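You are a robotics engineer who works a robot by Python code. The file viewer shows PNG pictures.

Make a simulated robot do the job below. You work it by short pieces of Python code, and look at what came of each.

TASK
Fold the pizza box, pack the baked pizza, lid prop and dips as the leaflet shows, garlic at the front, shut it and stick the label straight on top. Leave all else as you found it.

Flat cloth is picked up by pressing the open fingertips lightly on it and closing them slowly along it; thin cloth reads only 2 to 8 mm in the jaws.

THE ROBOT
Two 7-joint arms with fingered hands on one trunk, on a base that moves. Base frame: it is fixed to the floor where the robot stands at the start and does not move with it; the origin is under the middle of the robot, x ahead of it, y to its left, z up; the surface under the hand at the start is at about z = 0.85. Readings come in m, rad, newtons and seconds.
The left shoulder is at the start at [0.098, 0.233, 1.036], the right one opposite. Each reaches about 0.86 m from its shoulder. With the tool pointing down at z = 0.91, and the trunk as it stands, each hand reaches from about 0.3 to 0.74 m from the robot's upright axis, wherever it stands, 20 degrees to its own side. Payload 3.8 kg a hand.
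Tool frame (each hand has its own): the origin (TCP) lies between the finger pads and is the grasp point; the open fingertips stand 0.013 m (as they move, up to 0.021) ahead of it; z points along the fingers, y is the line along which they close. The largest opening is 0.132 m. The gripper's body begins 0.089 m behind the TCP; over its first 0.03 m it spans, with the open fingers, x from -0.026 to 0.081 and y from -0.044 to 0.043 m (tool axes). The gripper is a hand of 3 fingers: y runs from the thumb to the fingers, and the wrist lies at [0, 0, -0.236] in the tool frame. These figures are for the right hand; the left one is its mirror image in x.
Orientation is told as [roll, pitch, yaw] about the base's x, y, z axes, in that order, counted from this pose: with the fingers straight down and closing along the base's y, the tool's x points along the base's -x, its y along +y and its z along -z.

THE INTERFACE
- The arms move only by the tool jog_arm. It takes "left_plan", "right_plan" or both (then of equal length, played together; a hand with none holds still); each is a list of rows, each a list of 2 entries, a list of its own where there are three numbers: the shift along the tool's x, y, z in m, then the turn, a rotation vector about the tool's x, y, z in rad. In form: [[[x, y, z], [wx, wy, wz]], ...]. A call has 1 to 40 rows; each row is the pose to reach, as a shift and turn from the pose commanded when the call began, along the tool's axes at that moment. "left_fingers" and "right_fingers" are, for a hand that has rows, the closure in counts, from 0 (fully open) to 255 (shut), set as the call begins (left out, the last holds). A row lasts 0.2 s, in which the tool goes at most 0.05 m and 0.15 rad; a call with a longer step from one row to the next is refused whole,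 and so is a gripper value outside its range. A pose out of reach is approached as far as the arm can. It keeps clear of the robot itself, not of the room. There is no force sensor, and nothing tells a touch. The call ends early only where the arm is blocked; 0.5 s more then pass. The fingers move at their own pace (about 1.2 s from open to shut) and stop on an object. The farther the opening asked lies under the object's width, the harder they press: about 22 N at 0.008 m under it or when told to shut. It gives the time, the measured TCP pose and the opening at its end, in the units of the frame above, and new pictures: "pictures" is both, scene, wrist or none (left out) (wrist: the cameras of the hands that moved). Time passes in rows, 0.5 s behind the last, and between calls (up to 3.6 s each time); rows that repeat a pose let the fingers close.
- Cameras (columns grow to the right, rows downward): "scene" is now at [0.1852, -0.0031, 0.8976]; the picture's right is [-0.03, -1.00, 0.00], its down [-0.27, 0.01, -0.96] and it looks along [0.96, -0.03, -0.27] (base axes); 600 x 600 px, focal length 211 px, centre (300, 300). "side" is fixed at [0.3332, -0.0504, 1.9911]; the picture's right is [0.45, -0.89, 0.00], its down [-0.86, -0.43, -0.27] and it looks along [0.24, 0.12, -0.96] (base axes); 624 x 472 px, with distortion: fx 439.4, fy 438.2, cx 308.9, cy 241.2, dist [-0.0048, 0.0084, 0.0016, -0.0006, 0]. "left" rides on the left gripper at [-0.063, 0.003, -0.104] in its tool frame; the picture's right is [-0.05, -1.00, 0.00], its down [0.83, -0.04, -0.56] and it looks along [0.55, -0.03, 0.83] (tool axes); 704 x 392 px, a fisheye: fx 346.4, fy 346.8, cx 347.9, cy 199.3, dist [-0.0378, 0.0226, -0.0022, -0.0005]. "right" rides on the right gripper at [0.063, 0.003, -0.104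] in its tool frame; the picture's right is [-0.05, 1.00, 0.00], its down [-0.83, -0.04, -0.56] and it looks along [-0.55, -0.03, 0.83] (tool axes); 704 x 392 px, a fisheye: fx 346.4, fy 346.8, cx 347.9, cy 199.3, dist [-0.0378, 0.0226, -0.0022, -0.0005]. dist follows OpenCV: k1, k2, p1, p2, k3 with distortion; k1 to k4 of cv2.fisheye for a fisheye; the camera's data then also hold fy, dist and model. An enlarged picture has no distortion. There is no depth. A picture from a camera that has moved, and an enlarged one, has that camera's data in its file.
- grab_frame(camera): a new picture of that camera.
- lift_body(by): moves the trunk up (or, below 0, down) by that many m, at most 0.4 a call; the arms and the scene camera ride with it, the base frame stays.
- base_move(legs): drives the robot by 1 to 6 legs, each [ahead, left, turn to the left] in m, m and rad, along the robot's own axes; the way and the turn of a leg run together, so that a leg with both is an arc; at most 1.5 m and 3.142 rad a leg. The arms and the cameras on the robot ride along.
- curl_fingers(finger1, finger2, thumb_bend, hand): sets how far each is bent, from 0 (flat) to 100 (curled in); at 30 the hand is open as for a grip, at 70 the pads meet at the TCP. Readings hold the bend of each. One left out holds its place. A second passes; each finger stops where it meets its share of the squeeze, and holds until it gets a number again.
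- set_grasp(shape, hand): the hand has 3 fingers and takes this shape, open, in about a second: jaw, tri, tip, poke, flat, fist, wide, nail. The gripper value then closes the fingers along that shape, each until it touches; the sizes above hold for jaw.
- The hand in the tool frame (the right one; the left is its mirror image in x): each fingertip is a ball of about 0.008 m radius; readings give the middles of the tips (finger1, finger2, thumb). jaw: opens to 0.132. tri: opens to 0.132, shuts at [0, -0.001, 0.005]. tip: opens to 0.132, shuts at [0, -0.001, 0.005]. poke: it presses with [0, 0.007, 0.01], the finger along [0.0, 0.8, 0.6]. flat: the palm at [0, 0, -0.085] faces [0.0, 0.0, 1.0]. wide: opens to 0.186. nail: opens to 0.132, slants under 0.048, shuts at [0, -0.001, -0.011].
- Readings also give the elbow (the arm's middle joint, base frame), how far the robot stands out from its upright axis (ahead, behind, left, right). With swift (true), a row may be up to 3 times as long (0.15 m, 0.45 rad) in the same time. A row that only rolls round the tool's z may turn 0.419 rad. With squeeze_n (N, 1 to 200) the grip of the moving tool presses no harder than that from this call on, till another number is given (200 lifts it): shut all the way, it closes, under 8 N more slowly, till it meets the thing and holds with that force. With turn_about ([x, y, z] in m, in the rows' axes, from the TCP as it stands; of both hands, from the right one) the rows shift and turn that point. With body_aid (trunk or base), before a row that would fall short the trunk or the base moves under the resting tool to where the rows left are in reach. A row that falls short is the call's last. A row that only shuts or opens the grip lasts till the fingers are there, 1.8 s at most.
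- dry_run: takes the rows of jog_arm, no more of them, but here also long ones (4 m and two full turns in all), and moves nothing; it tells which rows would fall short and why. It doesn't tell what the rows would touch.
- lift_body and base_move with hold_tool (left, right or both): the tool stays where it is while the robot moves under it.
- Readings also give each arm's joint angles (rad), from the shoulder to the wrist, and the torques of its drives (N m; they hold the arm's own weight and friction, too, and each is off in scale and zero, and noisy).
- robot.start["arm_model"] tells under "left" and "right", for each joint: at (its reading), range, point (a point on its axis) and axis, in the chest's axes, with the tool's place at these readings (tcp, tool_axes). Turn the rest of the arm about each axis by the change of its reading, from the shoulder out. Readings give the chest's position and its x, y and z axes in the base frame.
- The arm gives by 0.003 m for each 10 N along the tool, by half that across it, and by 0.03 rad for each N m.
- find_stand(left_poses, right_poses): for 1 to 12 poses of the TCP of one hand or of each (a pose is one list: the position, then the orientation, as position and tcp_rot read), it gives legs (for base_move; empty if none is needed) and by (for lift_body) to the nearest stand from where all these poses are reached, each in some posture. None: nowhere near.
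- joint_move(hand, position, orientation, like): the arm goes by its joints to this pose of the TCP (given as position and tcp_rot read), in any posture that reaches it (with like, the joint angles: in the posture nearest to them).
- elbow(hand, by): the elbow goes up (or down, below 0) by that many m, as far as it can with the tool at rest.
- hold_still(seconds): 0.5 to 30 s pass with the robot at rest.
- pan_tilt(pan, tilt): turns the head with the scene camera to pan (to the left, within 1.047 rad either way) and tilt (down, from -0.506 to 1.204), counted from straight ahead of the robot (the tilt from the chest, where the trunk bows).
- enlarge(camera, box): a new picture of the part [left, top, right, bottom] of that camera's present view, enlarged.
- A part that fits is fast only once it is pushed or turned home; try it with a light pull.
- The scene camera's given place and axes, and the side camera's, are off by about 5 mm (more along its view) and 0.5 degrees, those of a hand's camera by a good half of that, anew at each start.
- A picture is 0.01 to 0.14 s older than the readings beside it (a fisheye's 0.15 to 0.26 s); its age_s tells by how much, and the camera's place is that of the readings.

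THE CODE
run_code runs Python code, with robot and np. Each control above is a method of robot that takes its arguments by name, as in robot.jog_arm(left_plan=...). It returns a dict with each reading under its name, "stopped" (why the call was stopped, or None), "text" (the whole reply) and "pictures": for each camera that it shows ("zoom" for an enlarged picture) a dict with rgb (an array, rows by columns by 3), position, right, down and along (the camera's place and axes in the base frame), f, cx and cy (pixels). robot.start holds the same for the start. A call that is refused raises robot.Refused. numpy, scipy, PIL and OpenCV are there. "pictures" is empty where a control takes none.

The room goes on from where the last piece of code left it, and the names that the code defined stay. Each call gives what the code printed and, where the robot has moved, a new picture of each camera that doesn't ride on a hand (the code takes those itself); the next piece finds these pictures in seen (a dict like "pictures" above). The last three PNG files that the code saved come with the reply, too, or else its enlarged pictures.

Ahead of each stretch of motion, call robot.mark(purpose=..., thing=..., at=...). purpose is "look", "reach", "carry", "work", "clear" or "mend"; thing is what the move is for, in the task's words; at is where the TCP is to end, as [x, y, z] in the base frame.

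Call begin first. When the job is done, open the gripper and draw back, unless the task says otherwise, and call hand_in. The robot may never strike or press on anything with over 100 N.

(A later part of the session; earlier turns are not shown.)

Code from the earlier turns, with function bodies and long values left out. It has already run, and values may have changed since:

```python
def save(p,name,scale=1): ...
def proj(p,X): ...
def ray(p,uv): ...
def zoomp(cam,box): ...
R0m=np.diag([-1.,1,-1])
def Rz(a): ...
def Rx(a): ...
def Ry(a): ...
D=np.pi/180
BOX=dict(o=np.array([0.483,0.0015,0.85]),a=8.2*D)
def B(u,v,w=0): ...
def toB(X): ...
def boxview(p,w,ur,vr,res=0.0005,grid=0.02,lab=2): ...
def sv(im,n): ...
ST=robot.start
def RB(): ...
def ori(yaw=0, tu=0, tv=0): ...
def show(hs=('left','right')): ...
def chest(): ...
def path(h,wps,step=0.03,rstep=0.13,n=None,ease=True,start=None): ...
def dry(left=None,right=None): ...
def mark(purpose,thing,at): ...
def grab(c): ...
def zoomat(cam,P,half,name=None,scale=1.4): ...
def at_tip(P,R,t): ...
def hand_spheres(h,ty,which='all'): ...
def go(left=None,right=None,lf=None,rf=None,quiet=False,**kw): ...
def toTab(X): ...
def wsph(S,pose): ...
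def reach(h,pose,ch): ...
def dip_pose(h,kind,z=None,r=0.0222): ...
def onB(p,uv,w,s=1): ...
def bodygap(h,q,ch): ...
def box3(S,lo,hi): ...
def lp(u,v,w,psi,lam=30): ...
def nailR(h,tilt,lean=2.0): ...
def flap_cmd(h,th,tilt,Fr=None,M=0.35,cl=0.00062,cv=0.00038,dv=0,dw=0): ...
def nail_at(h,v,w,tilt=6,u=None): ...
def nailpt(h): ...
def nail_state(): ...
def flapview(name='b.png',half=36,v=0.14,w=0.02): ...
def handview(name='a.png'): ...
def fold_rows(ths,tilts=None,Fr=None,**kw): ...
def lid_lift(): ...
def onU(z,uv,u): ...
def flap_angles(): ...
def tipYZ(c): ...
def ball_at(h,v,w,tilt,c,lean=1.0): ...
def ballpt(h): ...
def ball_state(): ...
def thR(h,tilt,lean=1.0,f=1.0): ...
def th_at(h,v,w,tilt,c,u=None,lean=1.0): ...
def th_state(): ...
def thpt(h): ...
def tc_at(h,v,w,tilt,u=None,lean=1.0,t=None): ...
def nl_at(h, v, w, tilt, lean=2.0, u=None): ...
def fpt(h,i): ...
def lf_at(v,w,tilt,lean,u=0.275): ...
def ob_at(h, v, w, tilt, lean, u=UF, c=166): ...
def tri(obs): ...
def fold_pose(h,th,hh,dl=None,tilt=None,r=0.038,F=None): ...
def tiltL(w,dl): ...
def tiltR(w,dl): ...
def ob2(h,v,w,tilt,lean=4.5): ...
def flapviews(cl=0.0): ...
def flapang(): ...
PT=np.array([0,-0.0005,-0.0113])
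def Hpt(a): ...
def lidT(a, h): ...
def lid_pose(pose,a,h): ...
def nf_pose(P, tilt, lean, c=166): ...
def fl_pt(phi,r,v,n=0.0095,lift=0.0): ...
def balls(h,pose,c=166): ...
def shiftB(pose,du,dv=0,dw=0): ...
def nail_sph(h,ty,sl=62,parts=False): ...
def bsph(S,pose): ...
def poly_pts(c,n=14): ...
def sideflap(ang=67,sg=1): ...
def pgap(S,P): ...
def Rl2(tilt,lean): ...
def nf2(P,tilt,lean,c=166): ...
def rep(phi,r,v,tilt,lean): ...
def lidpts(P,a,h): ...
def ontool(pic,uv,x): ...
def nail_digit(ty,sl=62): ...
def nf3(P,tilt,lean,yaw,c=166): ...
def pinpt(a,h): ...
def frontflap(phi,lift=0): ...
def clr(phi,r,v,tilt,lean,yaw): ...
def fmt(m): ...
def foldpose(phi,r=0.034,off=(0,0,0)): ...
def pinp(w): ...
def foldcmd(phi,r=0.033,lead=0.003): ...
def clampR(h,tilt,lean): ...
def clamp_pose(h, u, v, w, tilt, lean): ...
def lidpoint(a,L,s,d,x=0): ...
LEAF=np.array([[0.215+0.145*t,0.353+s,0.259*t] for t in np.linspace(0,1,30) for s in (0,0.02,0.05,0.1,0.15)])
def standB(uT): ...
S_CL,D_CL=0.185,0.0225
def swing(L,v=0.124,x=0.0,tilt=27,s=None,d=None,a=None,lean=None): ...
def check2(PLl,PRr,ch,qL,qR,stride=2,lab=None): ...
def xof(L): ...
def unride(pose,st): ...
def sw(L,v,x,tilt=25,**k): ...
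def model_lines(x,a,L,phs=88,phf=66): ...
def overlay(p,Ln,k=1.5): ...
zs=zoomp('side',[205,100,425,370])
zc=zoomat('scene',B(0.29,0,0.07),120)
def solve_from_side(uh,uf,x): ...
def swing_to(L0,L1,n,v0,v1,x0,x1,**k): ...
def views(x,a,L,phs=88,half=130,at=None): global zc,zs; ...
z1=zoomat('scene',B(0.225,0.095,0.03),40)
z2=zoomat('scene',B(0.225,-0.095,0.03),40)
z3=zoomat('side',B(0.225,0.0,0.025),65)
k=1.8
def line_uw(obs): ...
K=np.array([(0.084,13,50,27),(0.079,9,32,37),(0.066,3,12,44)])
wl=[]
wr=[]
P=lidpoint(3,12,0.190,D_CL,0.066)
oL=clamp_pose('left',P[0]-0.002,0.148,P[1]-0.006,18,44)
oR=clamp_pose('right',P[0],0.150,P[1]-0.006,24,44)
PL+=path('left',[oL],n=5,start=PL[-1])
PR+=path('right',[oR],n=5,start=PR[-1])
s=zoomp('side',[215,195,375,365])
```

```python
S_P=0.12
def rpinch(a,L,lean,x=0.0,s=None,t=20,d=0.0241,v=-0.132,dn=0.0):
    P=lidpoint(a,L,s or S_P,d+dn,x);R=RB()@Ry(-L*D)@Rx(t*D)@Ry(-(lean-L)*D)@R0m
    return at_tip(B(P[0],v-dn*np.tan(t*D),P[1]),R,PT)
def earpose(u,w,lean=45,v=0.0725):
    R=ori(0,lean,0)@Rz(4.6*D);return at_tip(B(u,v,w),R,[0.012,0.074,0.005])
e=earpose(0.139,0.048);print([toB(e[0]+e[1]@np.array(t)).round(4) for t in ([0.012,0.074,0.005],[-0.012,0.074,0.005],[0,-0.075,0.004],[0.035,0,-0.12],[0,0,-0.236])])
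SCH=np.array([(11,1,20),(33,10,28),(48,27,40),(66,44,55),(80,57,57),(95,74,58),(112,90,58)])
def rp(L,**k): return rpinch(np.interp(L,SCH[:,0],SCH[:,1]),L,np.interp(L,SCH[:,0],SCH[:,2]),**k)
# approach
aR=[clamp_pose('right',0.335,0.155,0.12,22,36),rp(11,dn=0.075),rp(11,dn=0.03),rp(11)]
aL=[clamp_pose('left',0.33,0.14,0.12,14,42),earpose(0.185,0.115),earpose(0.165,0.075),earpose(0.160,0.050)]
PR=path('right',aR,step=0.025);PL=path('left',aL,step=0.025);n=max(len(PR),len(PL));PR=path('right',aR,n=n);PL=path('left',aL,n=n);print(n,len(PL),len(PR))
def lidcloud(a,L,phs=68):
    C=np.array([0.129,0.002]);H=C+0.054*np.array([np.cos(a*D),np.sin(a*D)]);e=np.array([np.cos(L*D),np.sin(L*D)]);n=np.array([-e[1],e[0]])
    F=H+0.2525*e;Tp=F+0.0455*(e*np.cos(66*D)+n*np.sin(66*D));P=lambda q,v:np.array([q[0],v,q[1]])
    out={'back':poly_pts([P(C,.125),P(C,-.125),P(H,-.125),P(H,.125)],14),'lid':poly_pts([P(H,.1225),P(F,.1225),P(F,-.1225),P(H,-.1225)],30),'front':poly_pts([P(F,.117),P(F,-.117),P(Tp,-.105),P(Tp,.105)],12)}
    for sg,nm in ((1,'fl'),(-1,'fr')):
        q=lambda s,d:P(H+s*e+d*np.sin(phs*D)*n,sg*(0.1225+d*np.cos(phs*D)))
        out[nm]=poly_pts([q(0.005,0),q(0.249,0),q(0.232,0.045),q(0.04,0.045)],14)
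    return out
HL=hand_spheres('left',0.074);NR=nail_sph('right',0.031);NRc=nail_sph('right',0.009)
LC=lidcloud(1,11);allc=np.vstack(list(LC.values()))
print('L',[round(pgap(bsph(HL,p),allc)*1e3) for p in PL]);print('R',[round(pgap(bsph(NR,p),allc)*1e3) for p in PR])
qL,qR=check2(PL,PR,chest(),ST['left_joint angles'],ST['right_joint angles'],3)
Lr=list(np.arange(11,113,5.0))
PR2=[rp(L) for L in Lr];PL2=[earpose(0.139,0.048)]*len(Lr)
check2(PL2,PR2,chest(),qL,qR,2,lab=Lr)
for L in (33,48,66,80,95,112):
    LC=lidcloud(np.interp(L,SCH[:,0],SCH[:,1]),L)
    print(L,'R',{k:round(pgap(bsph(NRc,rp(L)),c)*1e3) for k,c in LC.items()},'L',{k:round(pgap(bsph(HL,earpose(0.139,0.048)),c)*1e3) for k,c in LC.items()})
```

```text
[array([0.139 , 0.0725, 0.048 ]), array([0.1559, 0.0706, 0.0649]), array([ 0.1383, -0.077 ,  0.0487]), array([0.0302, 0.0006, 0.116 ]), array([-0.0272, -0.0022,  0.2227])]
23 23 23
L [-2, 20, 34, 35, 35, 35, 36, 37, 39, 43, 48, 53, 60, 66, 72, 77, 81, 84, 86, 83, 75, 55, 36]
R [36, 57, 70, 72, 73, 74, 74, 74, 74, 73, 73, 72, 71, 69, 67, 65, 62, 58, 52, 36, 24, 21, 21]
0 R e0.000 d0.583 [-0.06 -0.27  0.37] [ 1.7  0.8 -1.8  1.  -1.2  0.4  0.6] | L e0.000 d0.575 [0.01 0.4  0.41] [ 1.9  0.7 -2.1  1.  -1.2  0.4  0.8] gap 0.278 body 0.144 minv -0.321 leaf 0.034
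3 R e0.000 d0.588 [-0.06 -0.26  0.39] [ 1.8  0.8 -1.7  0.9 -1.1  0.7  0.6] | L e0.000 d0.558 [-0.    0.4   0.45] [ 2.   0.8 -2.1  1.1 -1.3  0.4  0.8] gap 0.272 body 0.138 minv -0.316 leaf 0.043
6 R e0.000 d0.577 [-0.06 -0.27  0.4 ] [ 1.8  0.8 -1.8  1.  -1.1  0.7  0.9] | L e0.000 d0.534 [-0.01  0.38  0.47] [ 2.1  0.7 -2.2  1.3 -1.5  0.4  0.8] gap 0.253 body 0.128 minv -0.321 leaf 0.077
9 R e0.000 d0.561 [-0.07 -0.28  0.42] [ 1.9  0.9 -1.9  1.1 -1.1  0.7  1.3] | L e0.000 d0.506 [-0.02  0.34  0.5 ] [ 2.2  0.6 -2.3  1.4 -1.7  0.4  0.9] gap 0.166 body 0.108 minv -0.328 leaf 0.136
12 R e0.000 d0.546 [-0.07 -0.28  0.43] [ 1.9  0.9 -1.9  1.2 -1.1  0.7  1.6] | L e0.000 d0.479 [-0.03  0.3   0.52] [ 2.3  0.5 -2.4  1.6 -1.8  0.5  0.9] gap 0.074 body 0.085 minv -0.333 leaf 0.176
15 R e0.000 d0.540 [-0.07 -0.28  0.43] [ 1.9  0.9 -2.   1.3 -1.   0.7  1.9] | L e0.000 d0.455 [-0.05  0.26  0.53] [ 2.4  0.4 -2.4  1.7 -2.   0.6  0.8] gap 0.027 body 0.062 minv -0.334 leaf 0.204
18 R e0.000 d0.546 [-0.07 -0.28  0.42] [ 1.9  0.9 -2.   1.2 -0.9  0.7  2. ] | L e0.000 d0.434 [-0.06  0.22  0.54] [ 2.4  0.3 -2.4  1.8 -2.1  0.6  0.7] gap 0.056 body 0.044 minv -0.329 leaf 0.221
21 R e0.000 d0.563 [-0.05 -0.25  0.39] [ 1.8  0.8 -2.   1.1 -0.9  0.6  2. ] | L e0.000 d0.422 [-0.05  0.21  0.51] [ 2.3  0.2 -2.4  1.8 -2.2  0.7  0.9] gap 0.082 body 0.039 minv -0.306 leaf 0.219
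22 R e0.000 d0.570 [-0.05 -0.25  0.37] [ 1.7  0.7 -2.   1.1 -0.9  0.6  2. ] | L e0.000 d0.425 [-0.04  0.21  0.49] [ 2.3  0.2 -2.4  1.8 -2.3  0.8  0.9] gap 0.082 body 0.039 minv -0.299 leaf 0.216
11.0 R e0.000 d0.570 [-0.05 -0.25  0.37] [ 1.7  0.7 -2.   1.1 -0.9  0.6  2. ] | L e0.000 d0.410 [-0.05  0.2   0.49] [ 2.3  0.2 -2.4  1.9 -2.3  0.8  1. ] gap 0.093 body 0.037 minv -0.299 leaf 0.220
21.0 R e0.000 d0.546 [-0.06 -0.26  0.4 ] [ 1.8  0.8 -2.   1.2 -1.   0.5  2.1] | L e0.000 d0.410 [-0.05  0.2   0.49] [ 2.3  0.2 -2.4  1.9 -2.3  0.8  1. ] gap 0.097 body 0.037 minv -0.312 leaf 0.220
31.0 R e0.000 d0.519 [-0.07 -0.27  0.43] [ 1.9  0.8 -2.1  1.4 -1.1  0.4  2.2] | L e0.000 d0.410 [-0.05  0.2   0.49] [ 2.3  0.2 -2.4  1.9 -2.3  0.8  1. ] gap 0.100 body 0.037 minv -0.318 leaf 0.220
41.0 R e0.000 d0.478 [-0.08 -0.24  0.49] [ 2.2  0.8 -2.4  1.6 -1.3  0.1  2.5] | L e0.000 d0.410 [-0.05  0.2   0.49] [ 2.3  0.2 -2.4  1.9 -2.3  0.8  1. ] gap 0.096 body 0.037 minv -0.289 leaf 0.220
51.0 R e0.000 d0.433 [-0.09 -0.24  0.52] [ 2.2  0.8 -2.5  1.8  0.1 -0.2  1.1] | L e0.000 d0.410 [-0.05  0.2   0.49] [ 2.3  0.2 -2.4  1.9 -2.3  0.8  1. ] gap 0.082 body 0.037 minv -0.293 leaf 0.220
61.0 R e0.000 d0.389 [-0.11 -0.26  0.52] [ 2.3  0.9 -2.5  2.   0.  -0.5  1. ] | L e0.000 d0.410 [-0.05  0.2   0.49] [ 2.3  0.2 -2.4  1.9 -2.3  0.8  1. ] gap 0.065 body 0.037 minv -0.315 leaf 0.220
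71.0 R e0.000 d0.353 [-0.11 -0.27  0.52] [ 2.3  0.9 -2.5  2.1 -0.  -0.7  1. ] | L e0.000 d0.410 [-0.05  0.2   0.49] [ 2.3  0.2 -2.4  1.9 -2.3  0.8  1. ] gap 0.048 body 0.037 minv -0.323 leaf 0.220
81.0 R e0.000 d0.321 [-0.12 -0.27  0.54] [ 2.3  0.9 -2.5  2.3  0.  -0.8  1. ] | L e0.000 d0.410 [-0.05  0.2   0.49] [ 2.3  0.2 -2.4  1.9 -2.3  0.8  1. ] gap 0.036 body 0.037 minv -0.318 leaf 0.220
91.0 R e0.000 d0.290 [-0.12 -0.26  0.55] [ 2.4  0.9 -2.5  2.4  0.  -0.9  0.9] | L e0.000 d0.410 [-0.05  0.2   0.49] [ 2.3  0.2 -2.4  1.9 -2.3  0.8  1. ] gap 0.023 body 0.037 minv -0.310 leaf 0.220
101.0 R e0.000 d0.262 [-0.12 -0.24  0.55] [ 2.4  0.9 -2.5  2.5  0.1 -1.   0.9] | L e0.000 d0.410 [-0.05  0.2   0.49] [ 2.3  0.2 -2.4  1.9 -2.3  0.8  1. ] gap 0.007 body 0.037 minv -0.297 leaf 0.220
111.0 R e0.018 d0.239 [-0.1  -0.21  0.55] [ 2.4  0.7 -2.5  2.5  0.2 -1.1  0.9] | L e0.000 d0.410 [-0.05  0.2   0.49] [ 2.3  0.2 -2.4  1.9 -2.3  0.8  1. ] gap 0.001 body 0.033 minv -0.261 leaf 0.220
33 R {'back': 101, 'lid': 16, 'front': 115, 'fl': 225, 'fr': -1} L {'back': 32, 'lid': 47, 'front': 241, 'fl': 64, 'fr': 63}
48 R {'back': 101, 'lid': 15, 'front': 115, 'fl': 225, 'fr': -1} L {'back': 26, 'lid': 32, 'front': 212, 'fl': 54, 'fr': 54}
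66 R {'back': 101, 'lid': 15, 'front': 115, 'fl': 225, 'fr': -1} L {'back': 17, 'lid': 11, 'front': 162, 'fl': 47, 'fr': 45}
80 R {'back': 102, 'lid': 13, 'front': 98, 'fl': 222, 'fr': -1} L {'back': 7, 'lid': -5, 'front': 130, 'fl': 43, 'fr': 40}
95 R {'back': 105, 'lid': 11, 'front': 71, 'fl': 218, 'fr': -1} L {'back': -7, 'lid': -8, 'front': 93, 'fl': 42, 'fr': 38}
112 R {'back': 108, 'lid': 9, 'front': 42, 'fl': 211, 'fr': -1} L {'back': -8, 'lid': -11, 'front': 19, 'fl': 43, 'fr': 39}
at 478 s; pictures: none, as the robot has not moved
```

```python
SCH=np.array([(11,1,22),(33,10,22),(48,27,23),(66,44,24),(80,57,26)])
aR=[clamp_pose('right',0.335,0.158,0.125,22,34),rp(11,dn=0.08),rp(11,dn=0.035),rp(11,dn=0.002)]
aL=[clamp_pose('left',0.345,0.156,0.10,15,44),clamp_pose('left',0.30,0.135,0.135,12,42),earpose(0.175,0.115),earpose(0.162,0.075),earpose(0.160,0.050)]
n=24;PR=path('right',aR,n=n);PL=path('left',aL,n=n);n=max(len(PR),len(PL));PR=path('right',aR,n=n);PL=path('left',aL,n=n);print(n,len(PL),len(PR))
print('L',[round(pgap(bsph(HL,p),allc)*1e3) for p in PL]);print('R',[round(pgap(bsph(NR,p),allc)*1e3) for p in PR])
qL,qR=check2(PL,PR,chest(),ST['left_joint angles'],ST['right_joint angles'],2)
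Lr=list(np.arange(11,72,5.0))
PR2=[rp(L) for L in Lr];PL2=[earpose(0.139,0.048)]*len(Lr)
check2(PL2,PR2,chest(),qL,qR,2,lab=Lr)
for L in (33,48,66):
    LC=lidcloud(np.interp(L,SCH[:,0],SCH[:,1]),L)
    print(L,'R',{k:round(pgap(bsph(NRc,rp(L)),c)*1e3) for k,c in LC.items()},'palm',round(pgap(bsph(hand_spheres('right',0.03,'body'),rp(L)),LC['fr'])*1e3))
dry(left=PL,right=PR)
```

```text
24 24 24
L [3, 15, 30, 46, 54, 55, 57, 58, 60, 63, 66, 69, 73, 77, 81, 84, 87, 89, 90, 90, 87, 77, 56, 36]
R [36, 57, 72, 76, 77, 78, 78, 78, 78, 77, 77, 76, 76, 74, 73, 71, 68, 65, 61, 52, 36, 24, 21, 21]
0 R e0.000 d0.585 [-0.06 -0.27  0.37] [ 1.7  0.8 -1.8  0.9 -1.2  0.5  0.6] | L e0.000 d0.577 [0.01 0.4  0.4 ] [ 1.8  0.7 -2.1  1.  -1.2  0.3  0.8] gap 0.286 body 0.146 minv -0.320 leaf 0.030
2 R e0.000 d0.594 [-0.05 -0.26  0.38] [ 1.7  0.8 -1.7  0.8 -1.1  0.7  0.4] | L e0.000 d0.563 [-0.    0.4   0.44] [ 1.9  0.8 -2.1  1.1 -1.3  0.4  0.9] gap 0.291 body 0.143 minv -0.313 leaf 0.025
4 R e0.000 d0.594 [-0.05 -0.26  0.39] [ 1.7  0.8 -1.7  0.8 -1.1  0.7  0.6] | L e0.000 d0.533 [-0.02  0.4   0.48] [ 2.1  0.8 -2.2  1.3 -1.4  0.4  1.1] gap 0.267 body 0.134 minv -0.311 leaf 0.058
6 R e0.000 d0.586 [-0.06 -0.26  0.4 ] [ 1.8  0.8 -1.7  0.9 -1.1  0.7  0.8] | L e0.000 d0.510 [-0.02  0.38  0.51] [ 2.2  0.8 -2.3  1.4 -1.5  0.4  1.1] gap 0.253 body 0.125 minv -0.317 leaf 0.087
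8 R e0.000 d0.574 [-0.06 -0.27  0.41] [ 1.8  0.8 -1.8  1.  -1.1  0.7  1. ] | L e0.000 d0.489 [-0.03  0.36  0.52] [ 2.3  0.7 -2.4  1.5 -1.7  0.4  1.1] gap 0.213 body 0.113 minv -0.324 leaf 0.123
10 R e0.000 d0.560 [-0.07 -0.28  0.42] [ 1.9  0.9 -1.9  1.1 -1.1  0.7  1.3] | L e0.000 d0.471 [-0.04  0.33  0.54] [ 2.3  0.6 -2.4  1.6 -1.8  0.4  1.1] gap 0.153 body 0.099 minv -0.331 leaf 0.159
12 R e0.000 d0.547 [-0.08 -0.28  0.43] [ 1.9  0.9 -1.9  1.2 -1.1  0.7  1.5] | L e0.000 d0.458 [-0.05  0.3   0.55] [ 2.4  0.5 -2.4  1.7 -1.9  0.5  1.1] gap 0.096 body 0.083 minv -0.336 leaf 0.177
14 R e0.000 d0.538 [-0.08 -0.29  0.44] [ 1.9  0.9 -2.   1.3 -1.   0.7  1.8] | L e0.000 d0.447 [-0.06  0.27  0.55] [ 2.4  0.4 -2.4  1.7 -1.9  0.5  1. ] gap 0.056 body 0.067 minv -0.339 leaf 0.195
16 R e0.000 d0.534 [-0.08 -0.29  0.44] [ 1.9  0.9 -2.   1.3 -1.   0.6  1.9] | L e0.000 d0.439 [-0.07  0.24  0.55] [ 2.5  0.3 -2.4  1.8 -2.   0.5  0.9] gap 0.036 body 0.051 minv -0.339 leaf 0.209
18 R e0.000 d0.536 [-0.08 -0.28  0.43] [ 1.9  0.9 -2.   1.3 -0.9  0.6  2.1] | L e0.000 d0.430 [-0.08  0.22  0.55] [ 2.5  0.3 -2.4  1.8 -2.   0.6  0.9] gap 0.051 body 0.039 minv -0.336 leaf 0.220
20 R e0.000 d0.544 [-0.06 -0.27  0.41] [ 1.8  0.8 -2.   1.2 -0.9  0.6  2.1] | L e0.000 d0.420 [-0.08  0.2   0.54] [ 2.5  0.2 -2.5  1.8 -2.1  0.6  0.8] gap 0.073 body 0.030 minv -0.324 leaf 0.224
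22 R e0.000 d0.556 [-0.05 -0.26  0.39] [ 1.8  0.8 -2.   1.2 -0.9  0.6  2.1] | L e0.000 d0.420 [-0.06  0.19  0.51] [ 2.4  0.2 -2.4  1.9 -2.2  0.7  0.9] gap 0.080 body 0.030 minv -0.310 leaf 0.219
23 R e0.000 d0.562 [-0.05 -0.25  0.38] [ 1.8  0.7 -2.   1.1 -0.9  0.6  2. ] | L e0.000 d0.425 [-0.06  0.19  0.5 ] [ 2.3  0.2 -2.4  1.8 -2.3  0.7  1. ] gap 0.080 body 0.030 minv -0.303 leaf 0.216
11.0 R e0.000 d0.563 [-0.05 -0.25  0.38] [ 1.8  0.7 -2.   1.1 -0.9  0.6  2. ] | L e0.000 d0.410 [-0.06  0.19  0.5 ] [ 2.4  0.2 -2.4  1.9 -2.3  0.8  1. ] gap 0.089 body 0.028 minv -0.302 leaf 0.220
21.0 R e0.000 d0.551 [-0.05 -0.26  0.4 ] [ 1.8  0.8 -2.   1.2 -1.   0.6  2. ] | L e0.000 d0.410 [-0.06  0.19  0.5 ] [ 2.4  0.2 -2.4  1.9 -2.3  0.8  1. ] gap 0.100 body 0.028 minv -0.311 leaf 0.220
31.0 R e0.000 d0.537 [-0.06 -0.27  0.42] [ 1.9  0.8 -2.   1.3 -1.   0.6  2. ] | L e0.000 d0.410 [-0.06  0.19  0.5 ] [ 2.4  0.2 -2.4  1.9 -2.3  0.8  1. ] gap 0.104 body 0.028 minv -0.319 leaf 0.220
41.0 R e0.000 d0.516 [-0.07 -0.27  0.44] [ 1.9  0.9 -2.   1.4 -1.   0.6  2.1] | L e0.000 d0.410 [-0.06  0.19  0.5 ] [ 2.4  0.2 -2.4  1.9 -2.3  0.8  1. ] gap 0.095 body 0.028 minv -0.326 leaf 0.220
51.0 R e0.000 d0.491 [-0.09 -0.28  0.47] [ 2.   0.9 -2.1  1.5 -1.1  0.6  2.1] | L e0.000 d0.410 [-0.06  0.19  0.5 ] [ 2.4  0.2 -2.4  1.9 -2.3  0.8  1. ] gap 0.085 body 0.028 minv -0.330 leaf 0.220
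61.0 R e0.000 d0.465 [-0.1  -0.28  0.5 ] [ 2.1  0.9 -2.2  1.7 -1.2  0.6  2.2] | L e0.000 d0.410 [-0.06  0.19  0.5 ] [ 2.4  0.2 -2.4  1.9 -2.3  0.8  1. ] gap 0.065 body 0.028 minv -0.330 leaf 0.220
71.0 R e0.000 d0.435 [-0.11 -0.27  0.52] [ 2.3  1.  -2.2  1.8 -1.3  0.5  2.3] | L e0.000 d0.410 [-0.06  0.19  0.5 ] [ 2.4  0.2 -2.4  1.9 -2.3  0.8  1. ] gap 0.047 body 0.028 minv -0.325 leaf 0.220
33 R {'back': 102, 'lid': 14, 'front': 114, 'fl': 225, 'fr': -1} palm 48
48 R {'back': 103, 'lid': 12, 'front': 93, 'fl': 221, 'fr': -1} palm 41
66 R {'back': 105, 'lid': 10, 'front': 62, 'fl': 215, 'fr': -1} palm 20
dry: every row is in reach
at 478 s; pictures: scene, side
```

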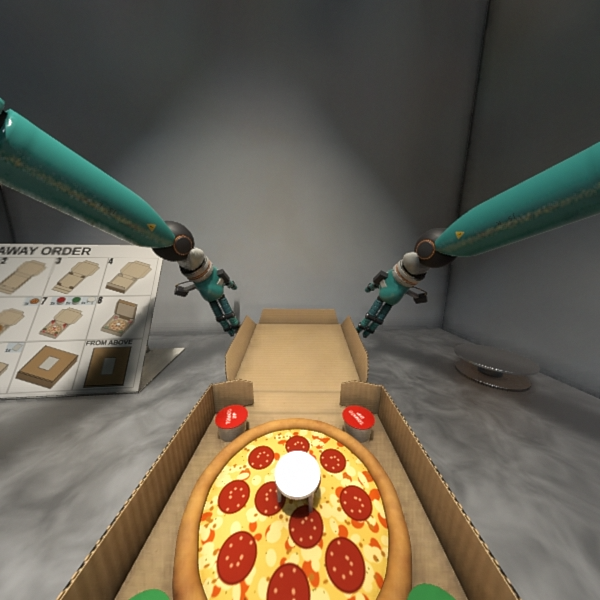

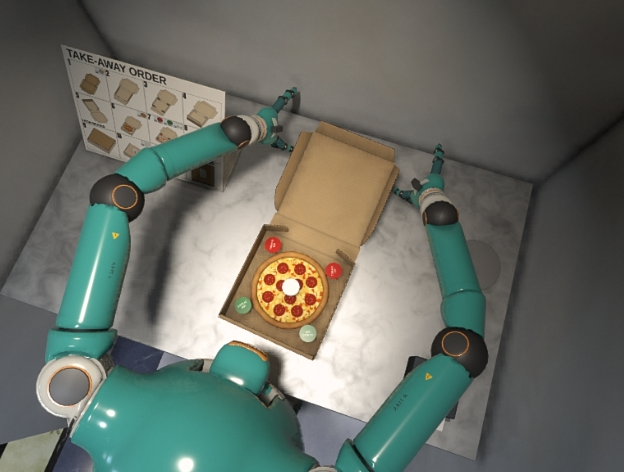

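```python
EL=41
aL=[clamp_pose('left',0.347,0.157,0.10,15,44),clamp_pose('left',0.30,0.135,0.135,12,41),earpose(0.175,0.115,EL),earpose(0.163,0.075,EL),earpose(0.161,0.0515,EL)]
PL=path('left',aL,n=24);PR=path('right',aR,n=len(PL));print(len(PL),len(PR))
mark('mend','rear ears of the pizza box',PL[-1][0])
go(left=PL,right=PR,rf=166)
z1=zoomat('scene',B(0.145,0.085,0.04),36);z2=zoomat('scene',B(0.145,-0.085,0.04),36);sv(np.hstack([z1['rgb'],z2['rgb']]),'a.png')
sv(np.vstack([grab('left')['rgb'],grab('right')['rgb']]),'b.png')
z=zoomat('scene',B(0.30,-0.13,0.05),30);save(z,'c.png',1.2)
```

```text
24 24
left B [163.6  -1.2  59.2] err [ 1.4  1.1 -0. ] roterr [-0.1 -0.2 -0.2] w 0.1318 elb [-42. 172. 475.] q [ 2.19  0.34 -2.25  1.8  -2.18  0.82  0.65]
    tips(B) [[180.6, 71.8, 66.6], [163.0, 73.4, 50.4], [161.9, -75.8, 52.0]] tq [16.69, 6.12, 1.11, -0.25, -0.61, 0.33, -0.25]
right B [ 298.2 -131.4   40.3] err [-1.6 -2.9 -0. ] roterr [ 0.1 -0.  -0.2] w 0.0443 elb [ -26. -333.  380.] q [ 1.76  0.74 -1.99  1.13 -0.93  0.55  2.04]
    tips(B) [[281.0, -106.0, 56.2], [303.7, -106.7, 64.9], [295.9, -165.5, 40.6]] tq [16.93, 4.55, 5.22, -2.68, 0.09, -0.41, -0.01]
at 484 s; pictures: scene, side, a.png, b.png, c.png
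```

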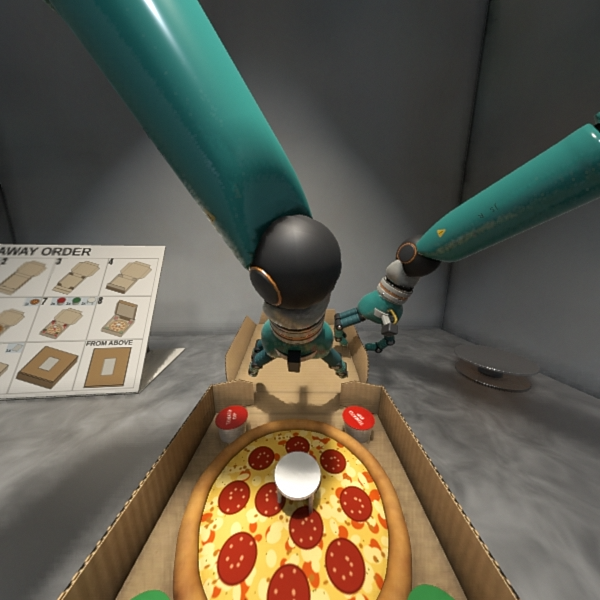

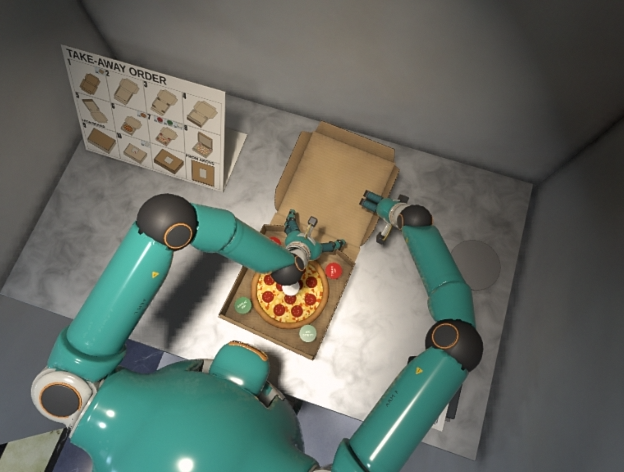

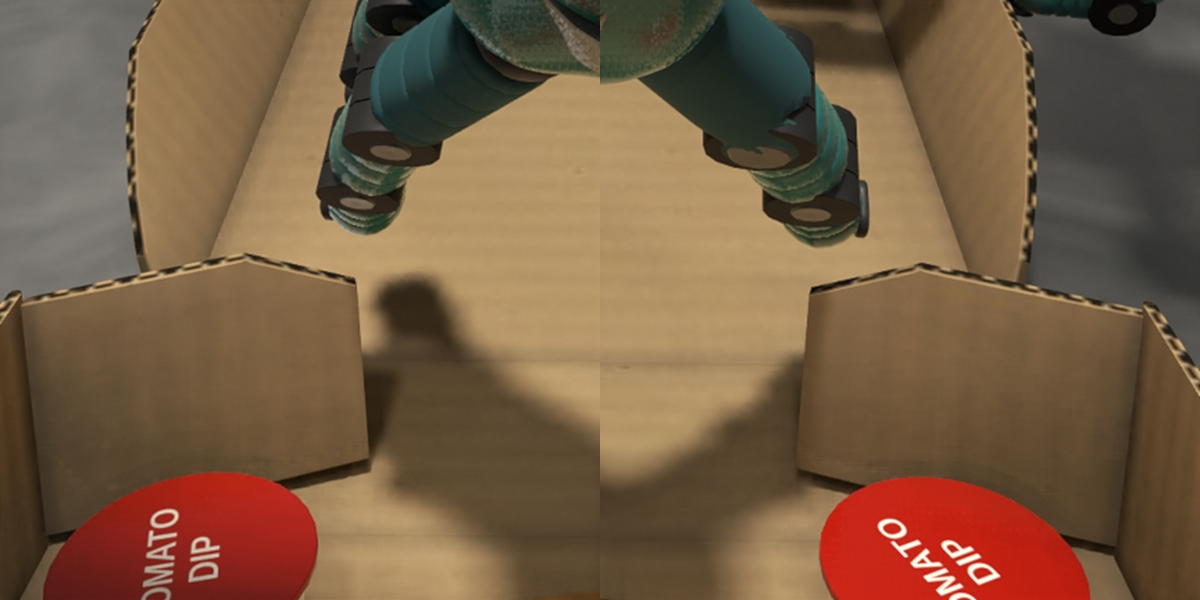

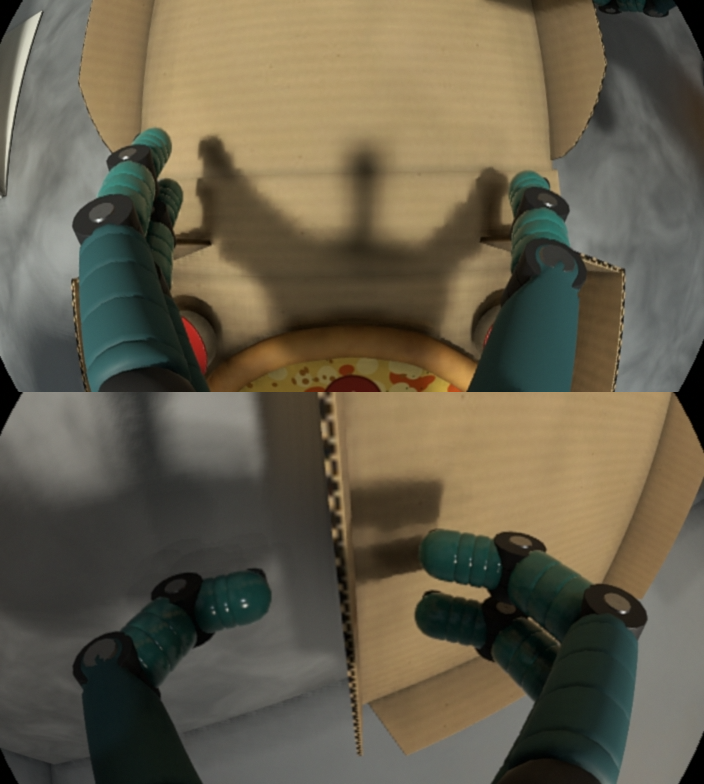

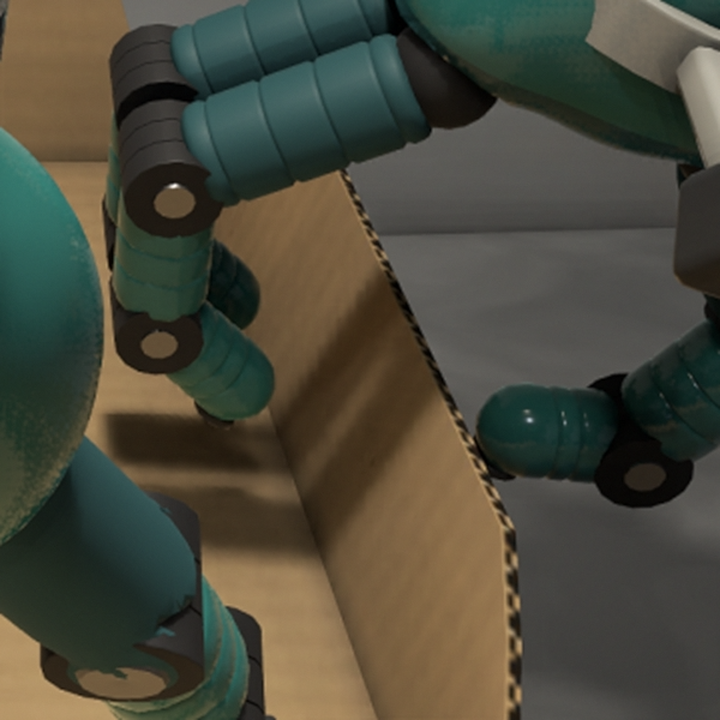

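```python
EV=0.0735
PL=path('left',[earpose(0.1625,0.0435,EL,EV)],n=5)+[earpose(0.1625,0.0435,EL,EV)]*2
PL+=[earpose(u,0.0435,EL,EV) for u in (0.160,0.156,0.151,0.146,0.142,0.1405)]
OFFP=np.array([0.0,0.002,0.0])
def rq(L,**k): return shiftB(rp(L,**k),*OFFP)
PR=path('right',[rq(11)],n=2)
mark('mend','rear ears of the pizza box',PL[-1][0])
go(left=PL,right=PR,rf=255,squeeze_n=10)
def earviews():
    z1=zoomat('scene',B(0.135,0.085,0.04),40);z2=zoomat('scene',B(0.135,-0.085,0.04),40);sv(np.hstack([z1['rgb'],z2['rgb']]),'a.png')
    sv(np.vstack([grab('left')['rgb'],grab('right')['rgb']]),'b.png')
    s=zoomp('side',[215,165,385,365]);sv(boxview(s,0.054,(-0.17,0.27),(-0.17,0.17),res=0.0004,grid=0.01),'c.png')
earviews()
```

```text
left B [142.9  -0.3  51.4] err [1.1 0.9 0.2] roterr [-0.  -0.2 -0.4] w 0.1318 elb [-35. 182. 469.] q [ 2.16  0.37 -2.21  1.87 -2.23  0.91  0.68]
    tips(B) [[160.2, 72.6, 58.9], [142.6, 74.2, 42.6], [140.8, -75.0, 44.1]] tq [16.14, 5.49, 1.72, 0.92, -0.64, 0.45, -0.17]
right B [ 298.  -127.2   38. ] err [-2.2 -1.4 -0.3] roterr [ 0.1 -0.  -0.2] w 0.0002 elb [ -21. -332.  377.] q [ 1.77  0.74 -2.    1.13 -0.93  0.55  2.05]
    tips(B) [[282.7, -124.5, 45.5], [304.1, -127.7, 54.5], [295.0, -141.4, 45.1]] tq [17.06, 6.04, 4.76, -2.61, -0.05, -0.4, 0.03]
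at 487 s; pictures: scene, side, a.png, b.png, c.png
```

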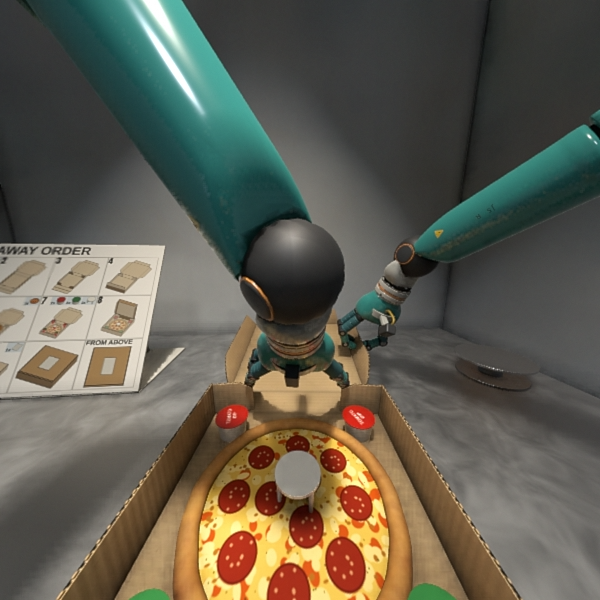

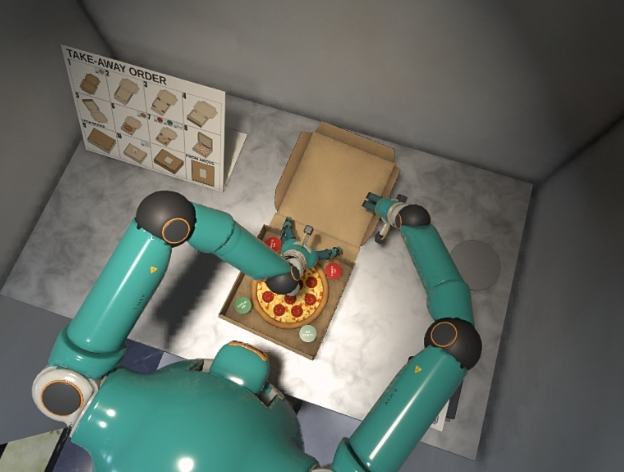

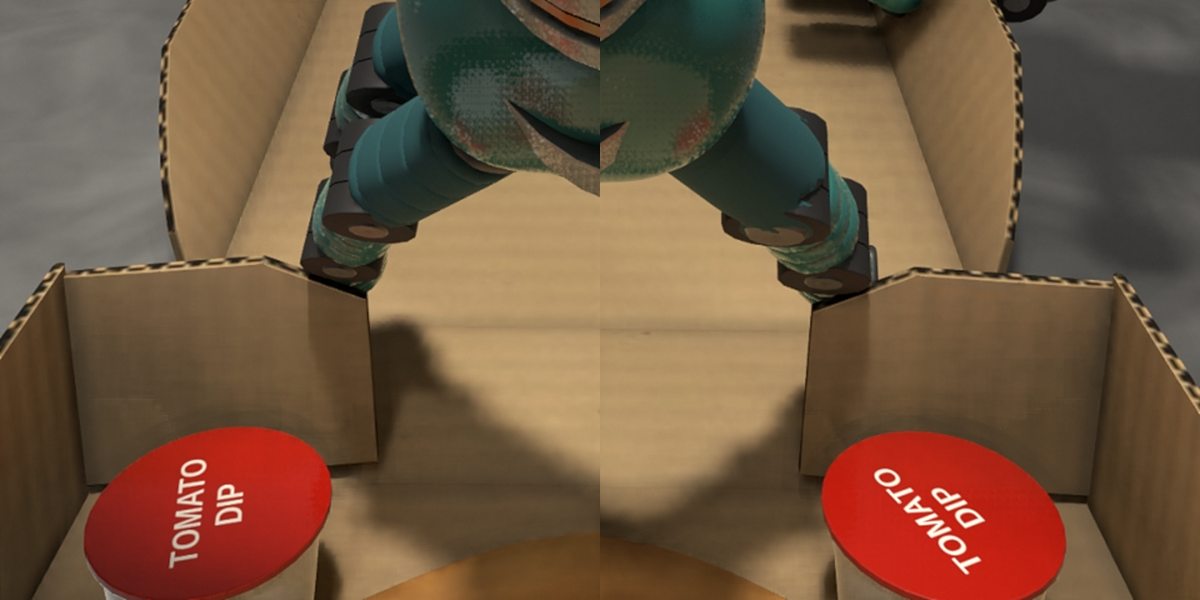

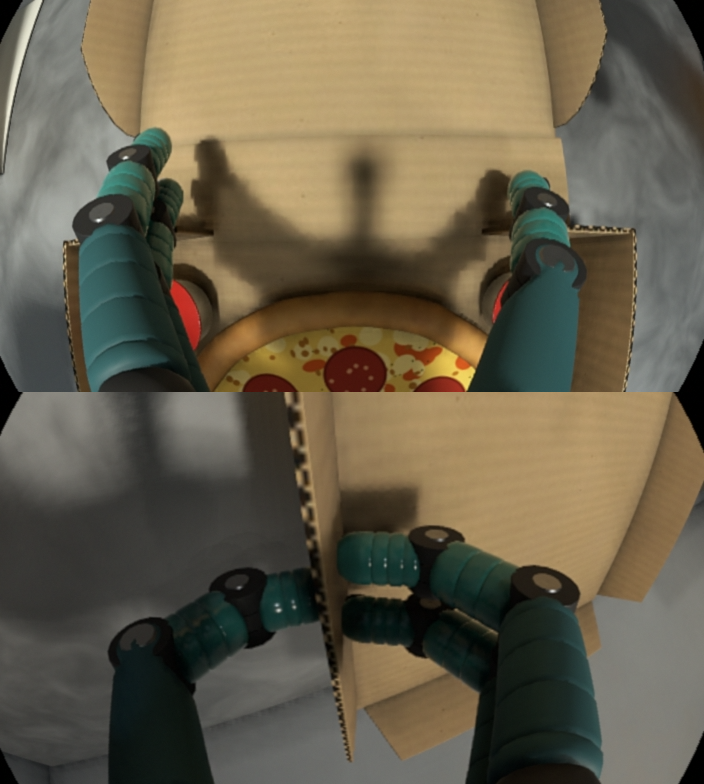

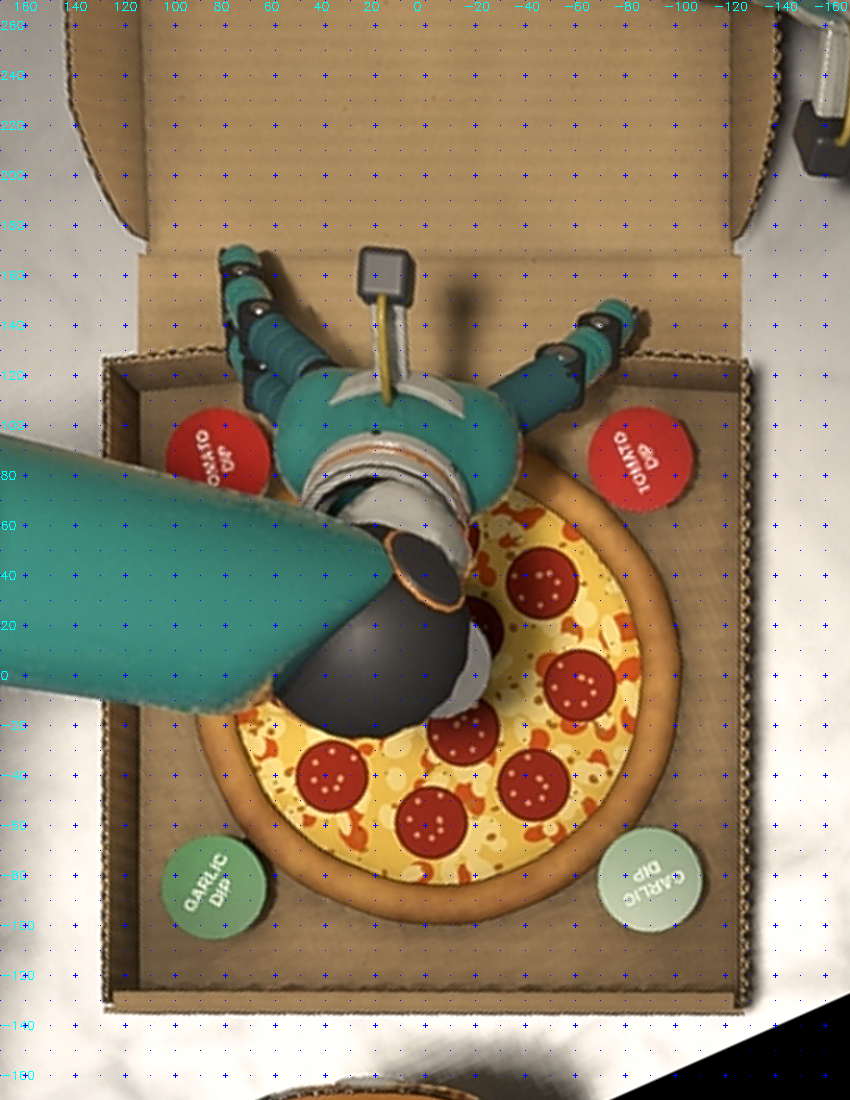

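```python
def rseq(L0,L1,n,**k):
    tt=np.linspace(0,1,n+1)[1:];ee=tt-0.6*np.sin(2*np.pi*tt)/(2*np.pi);return [rq(L0+(L1-L0)*e,**k) for e in ee]
PR=rseq(11,50,12,x=0.001)
mark('work','lid of the pizza box',PR[-1][0])
go(right=PR);earviews()
```

```text
right B [ 238.1 -127.3  124.4] err [-1.7 -1.3  0.3] roterr [ 0.  0. -0.] w 0.0002 elb [ -57. -364.  468.] q [ 2.04  0.92 -2.1   1.52 -1.07  0.57  2.11]
    tips(B) [[221.7, -127.8, 130.5], [243.9, -124.8, 139.5], [236.7, -141.3, 131.7]] tq [17.33, 3.67, 6.39, -2.5, 0.05, -0.71, 0.08]
at 490 s; pictures: scene, side, a.png, b.png, c.png
```

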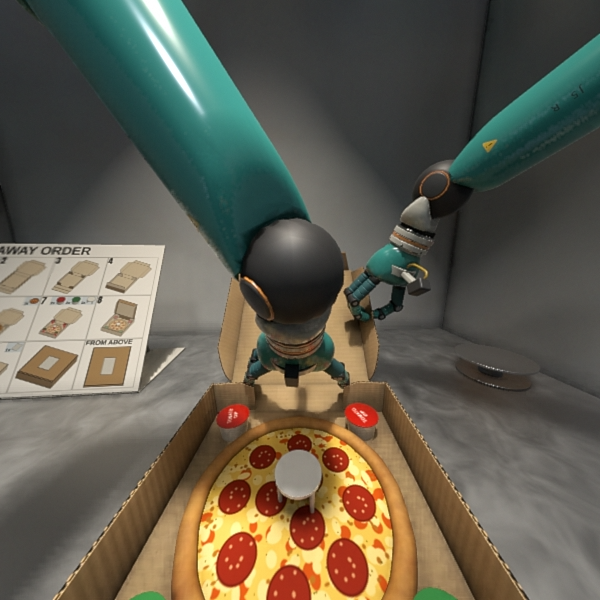

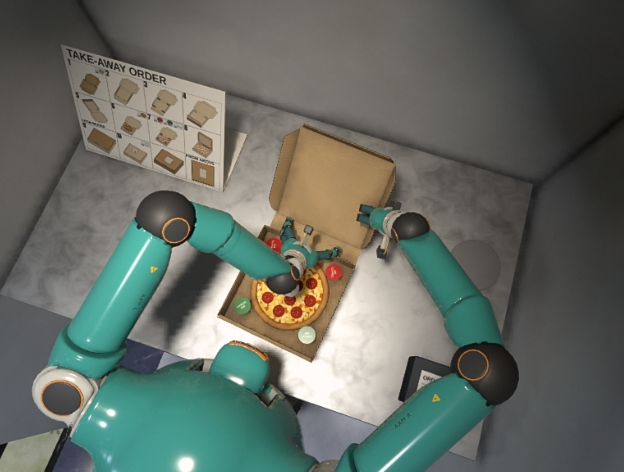

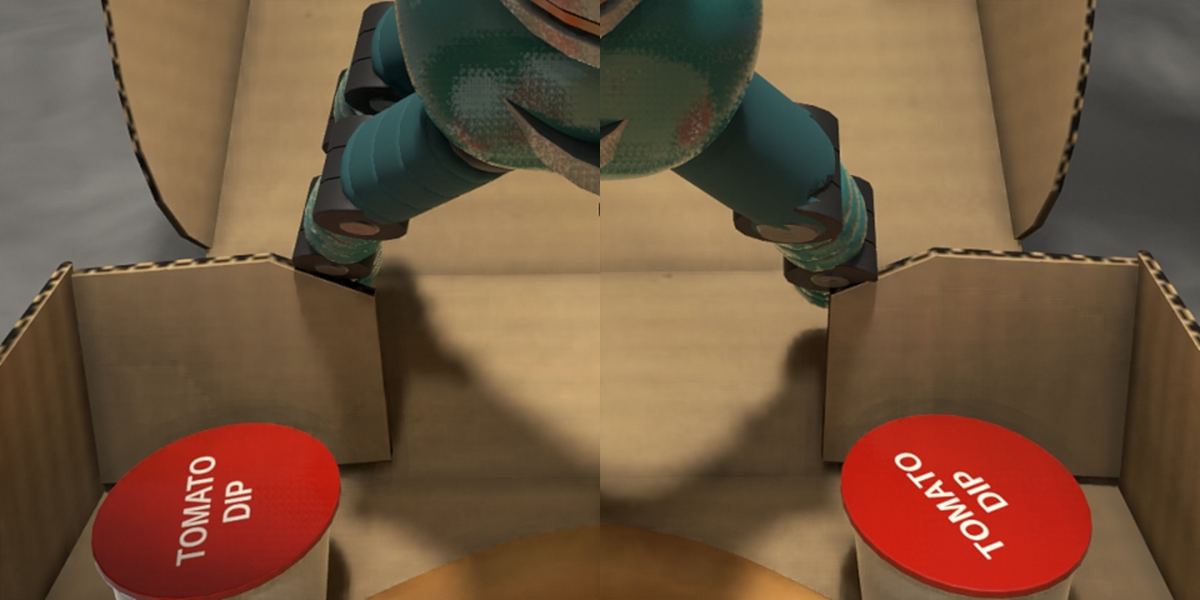

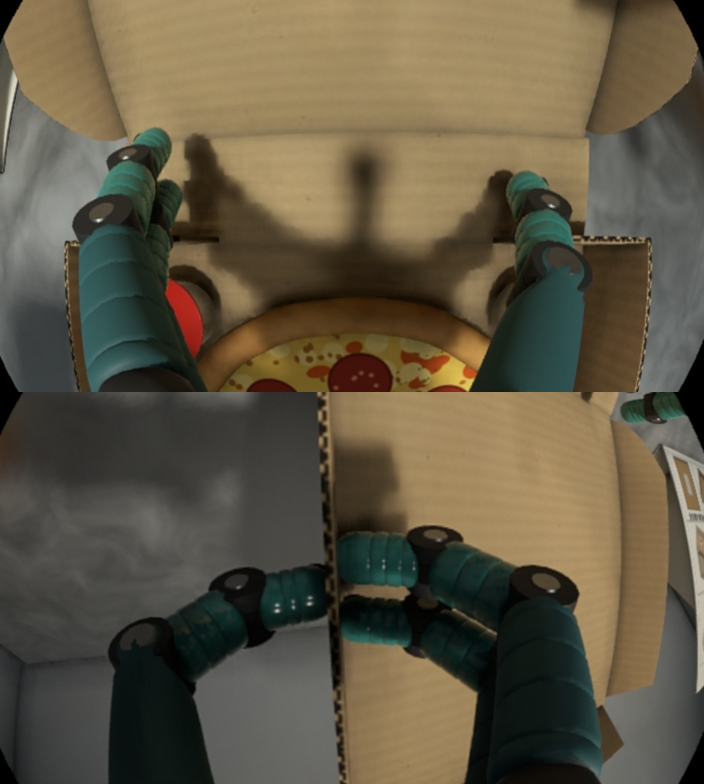

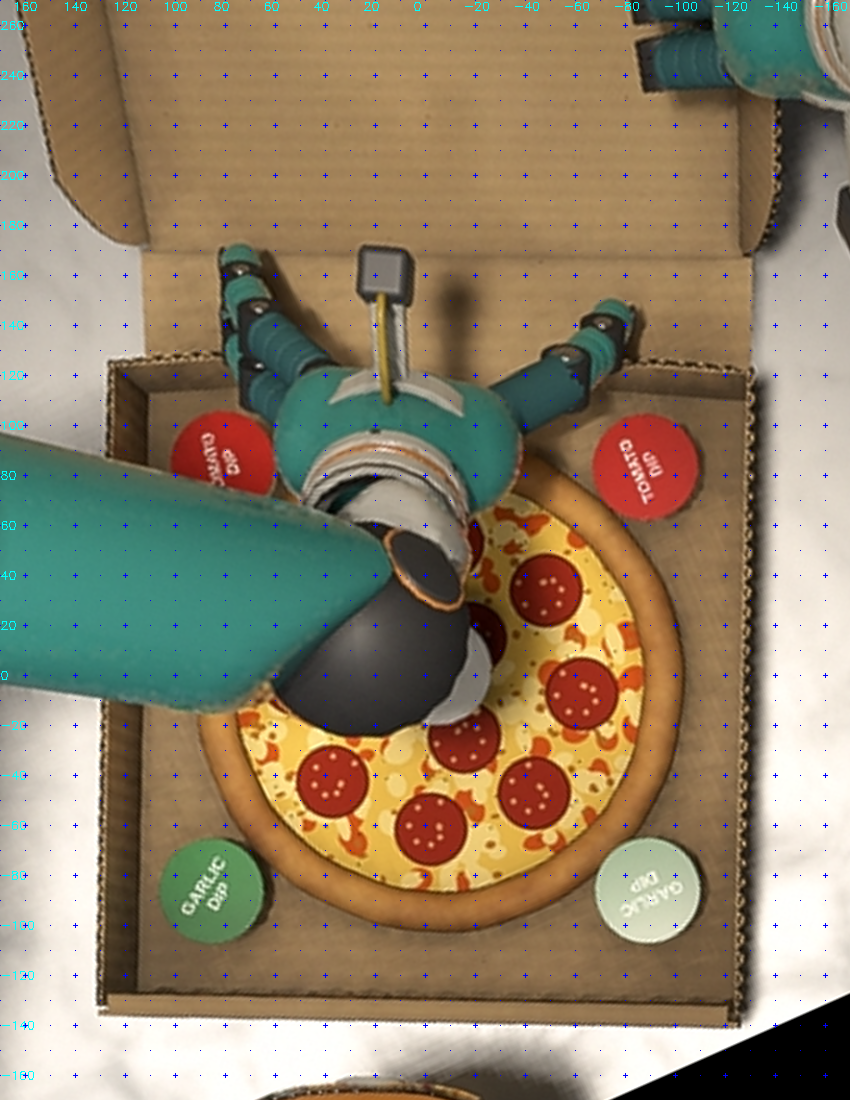

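```python
z1=zoomat('scene',B(0.135,0.085,0.04),40);z2=zoomat('scene',B(0.135,-0.085,0.04),40);hl=grab('left')
Hh=line_uw([(z1,(550,274)),(hl,(330,133.5))]);Cc=line_uw([(z1,(550,480)),(hl,(330,243))]);print(Hh,Cc,np.degrees(np.arctan2(*(Hh-Cc)[::-1])),np.linalg.norm(Hh-Cc))
# with the known length
o=toB(z1['position']);d=RB().T@ray(z1,(550,274));C=onB(z1,(550,480),0.004)
for a in range(10,45,5):
    H=C[[0,2]]+0.054*np.array([np.cos(a*D),np.sin(a*D)]);print(a,proj(z1,B(H[0],0.045,H[1]))[0].round())
show()
z=zoomp('right',[250,90,450,290]);save(z,'a.png',1)
```

```text
[0.1708 0.0235] [0.1222 0.0089] 16.7208734438054 0.05074564020681974
10 [526. 286.]
15 [525. 271.]
20 [524. 257.]
25 [522. 245.]
30 [521. 234.]
35 [519. 225.]
40 [517. 217.]
left B [143.2  -0.2  51.4] err [1.4 1.1 0.2] roterr [-0.1 -0.2 -0.3] w 0.1302 elb [-35. 182. 469.] q [ 2.16  0.37 -2.21  1.87 -2.23  0.91  0.68]
    tips(B) [[160.3, 72.8, 58.8], [142.3, 74.7, 43.3], [141.3, -74.8, 44.2]] tq [15.51, 5.8, 2.04, 1.11, -0.68, 0.22, -0.21]
right B [ 238.1 -127.3  124.4] err [-1.7 -1.3  0.3] roterr [ 0.  0. -0.] w 0.0002 elb [ -57. -364.  468.] q [ 2.04  0.92 -2.1   1.52 -1.07  0.57  2.11]
    tips(B) [[221.7, -127.8, 130.5], [243.9, -124.8, 139.5], [236.7, -141.3, 131.7]] tq [17.33, 3.67, 6.39, -2.5, 0.05, -0.71, 0.08]
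at 490 s; pictures: a.png
```

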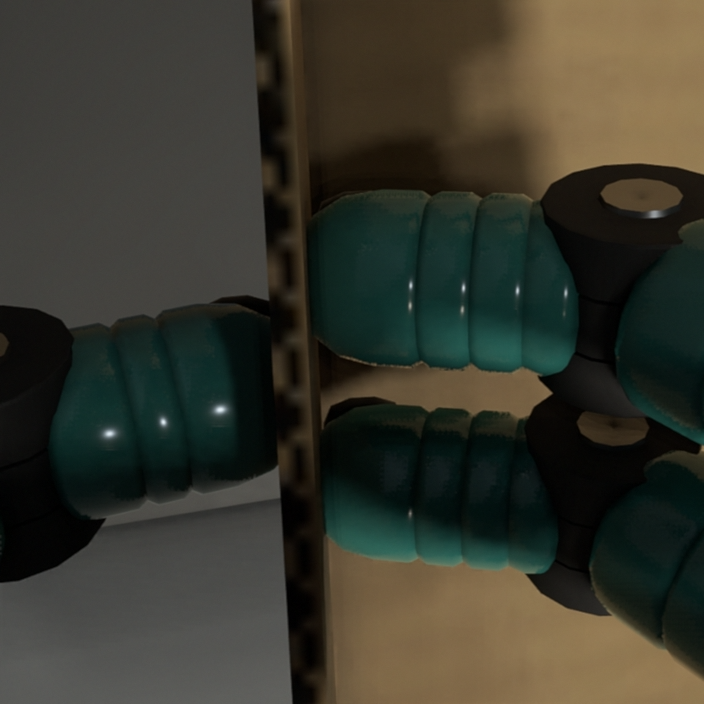

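```python
zs=zoomp('side',[255,110,415,270]);sv(overlay(zs,model_lines(-0.002,17,53,68),1.8),'a.png')
z1=zoomat('scene',B(0.13,0.115,0.005),20);z2=zoomat('scene',B(0.13,-0.115,0.005),20);sv(np.hstack([z1['rgb'],z2['rgb']]),'b.png')
z3=zoomat('side',B(0.15,-0.11,0.02),26);z4=zoomat('side',B(0.15,0.11,0.02),26);sv(np.hstack([z4['rgb'],z3['rgb']]),'c.png')
```

```text
at 490 s; pictures: a.png, b.png, c.png
```

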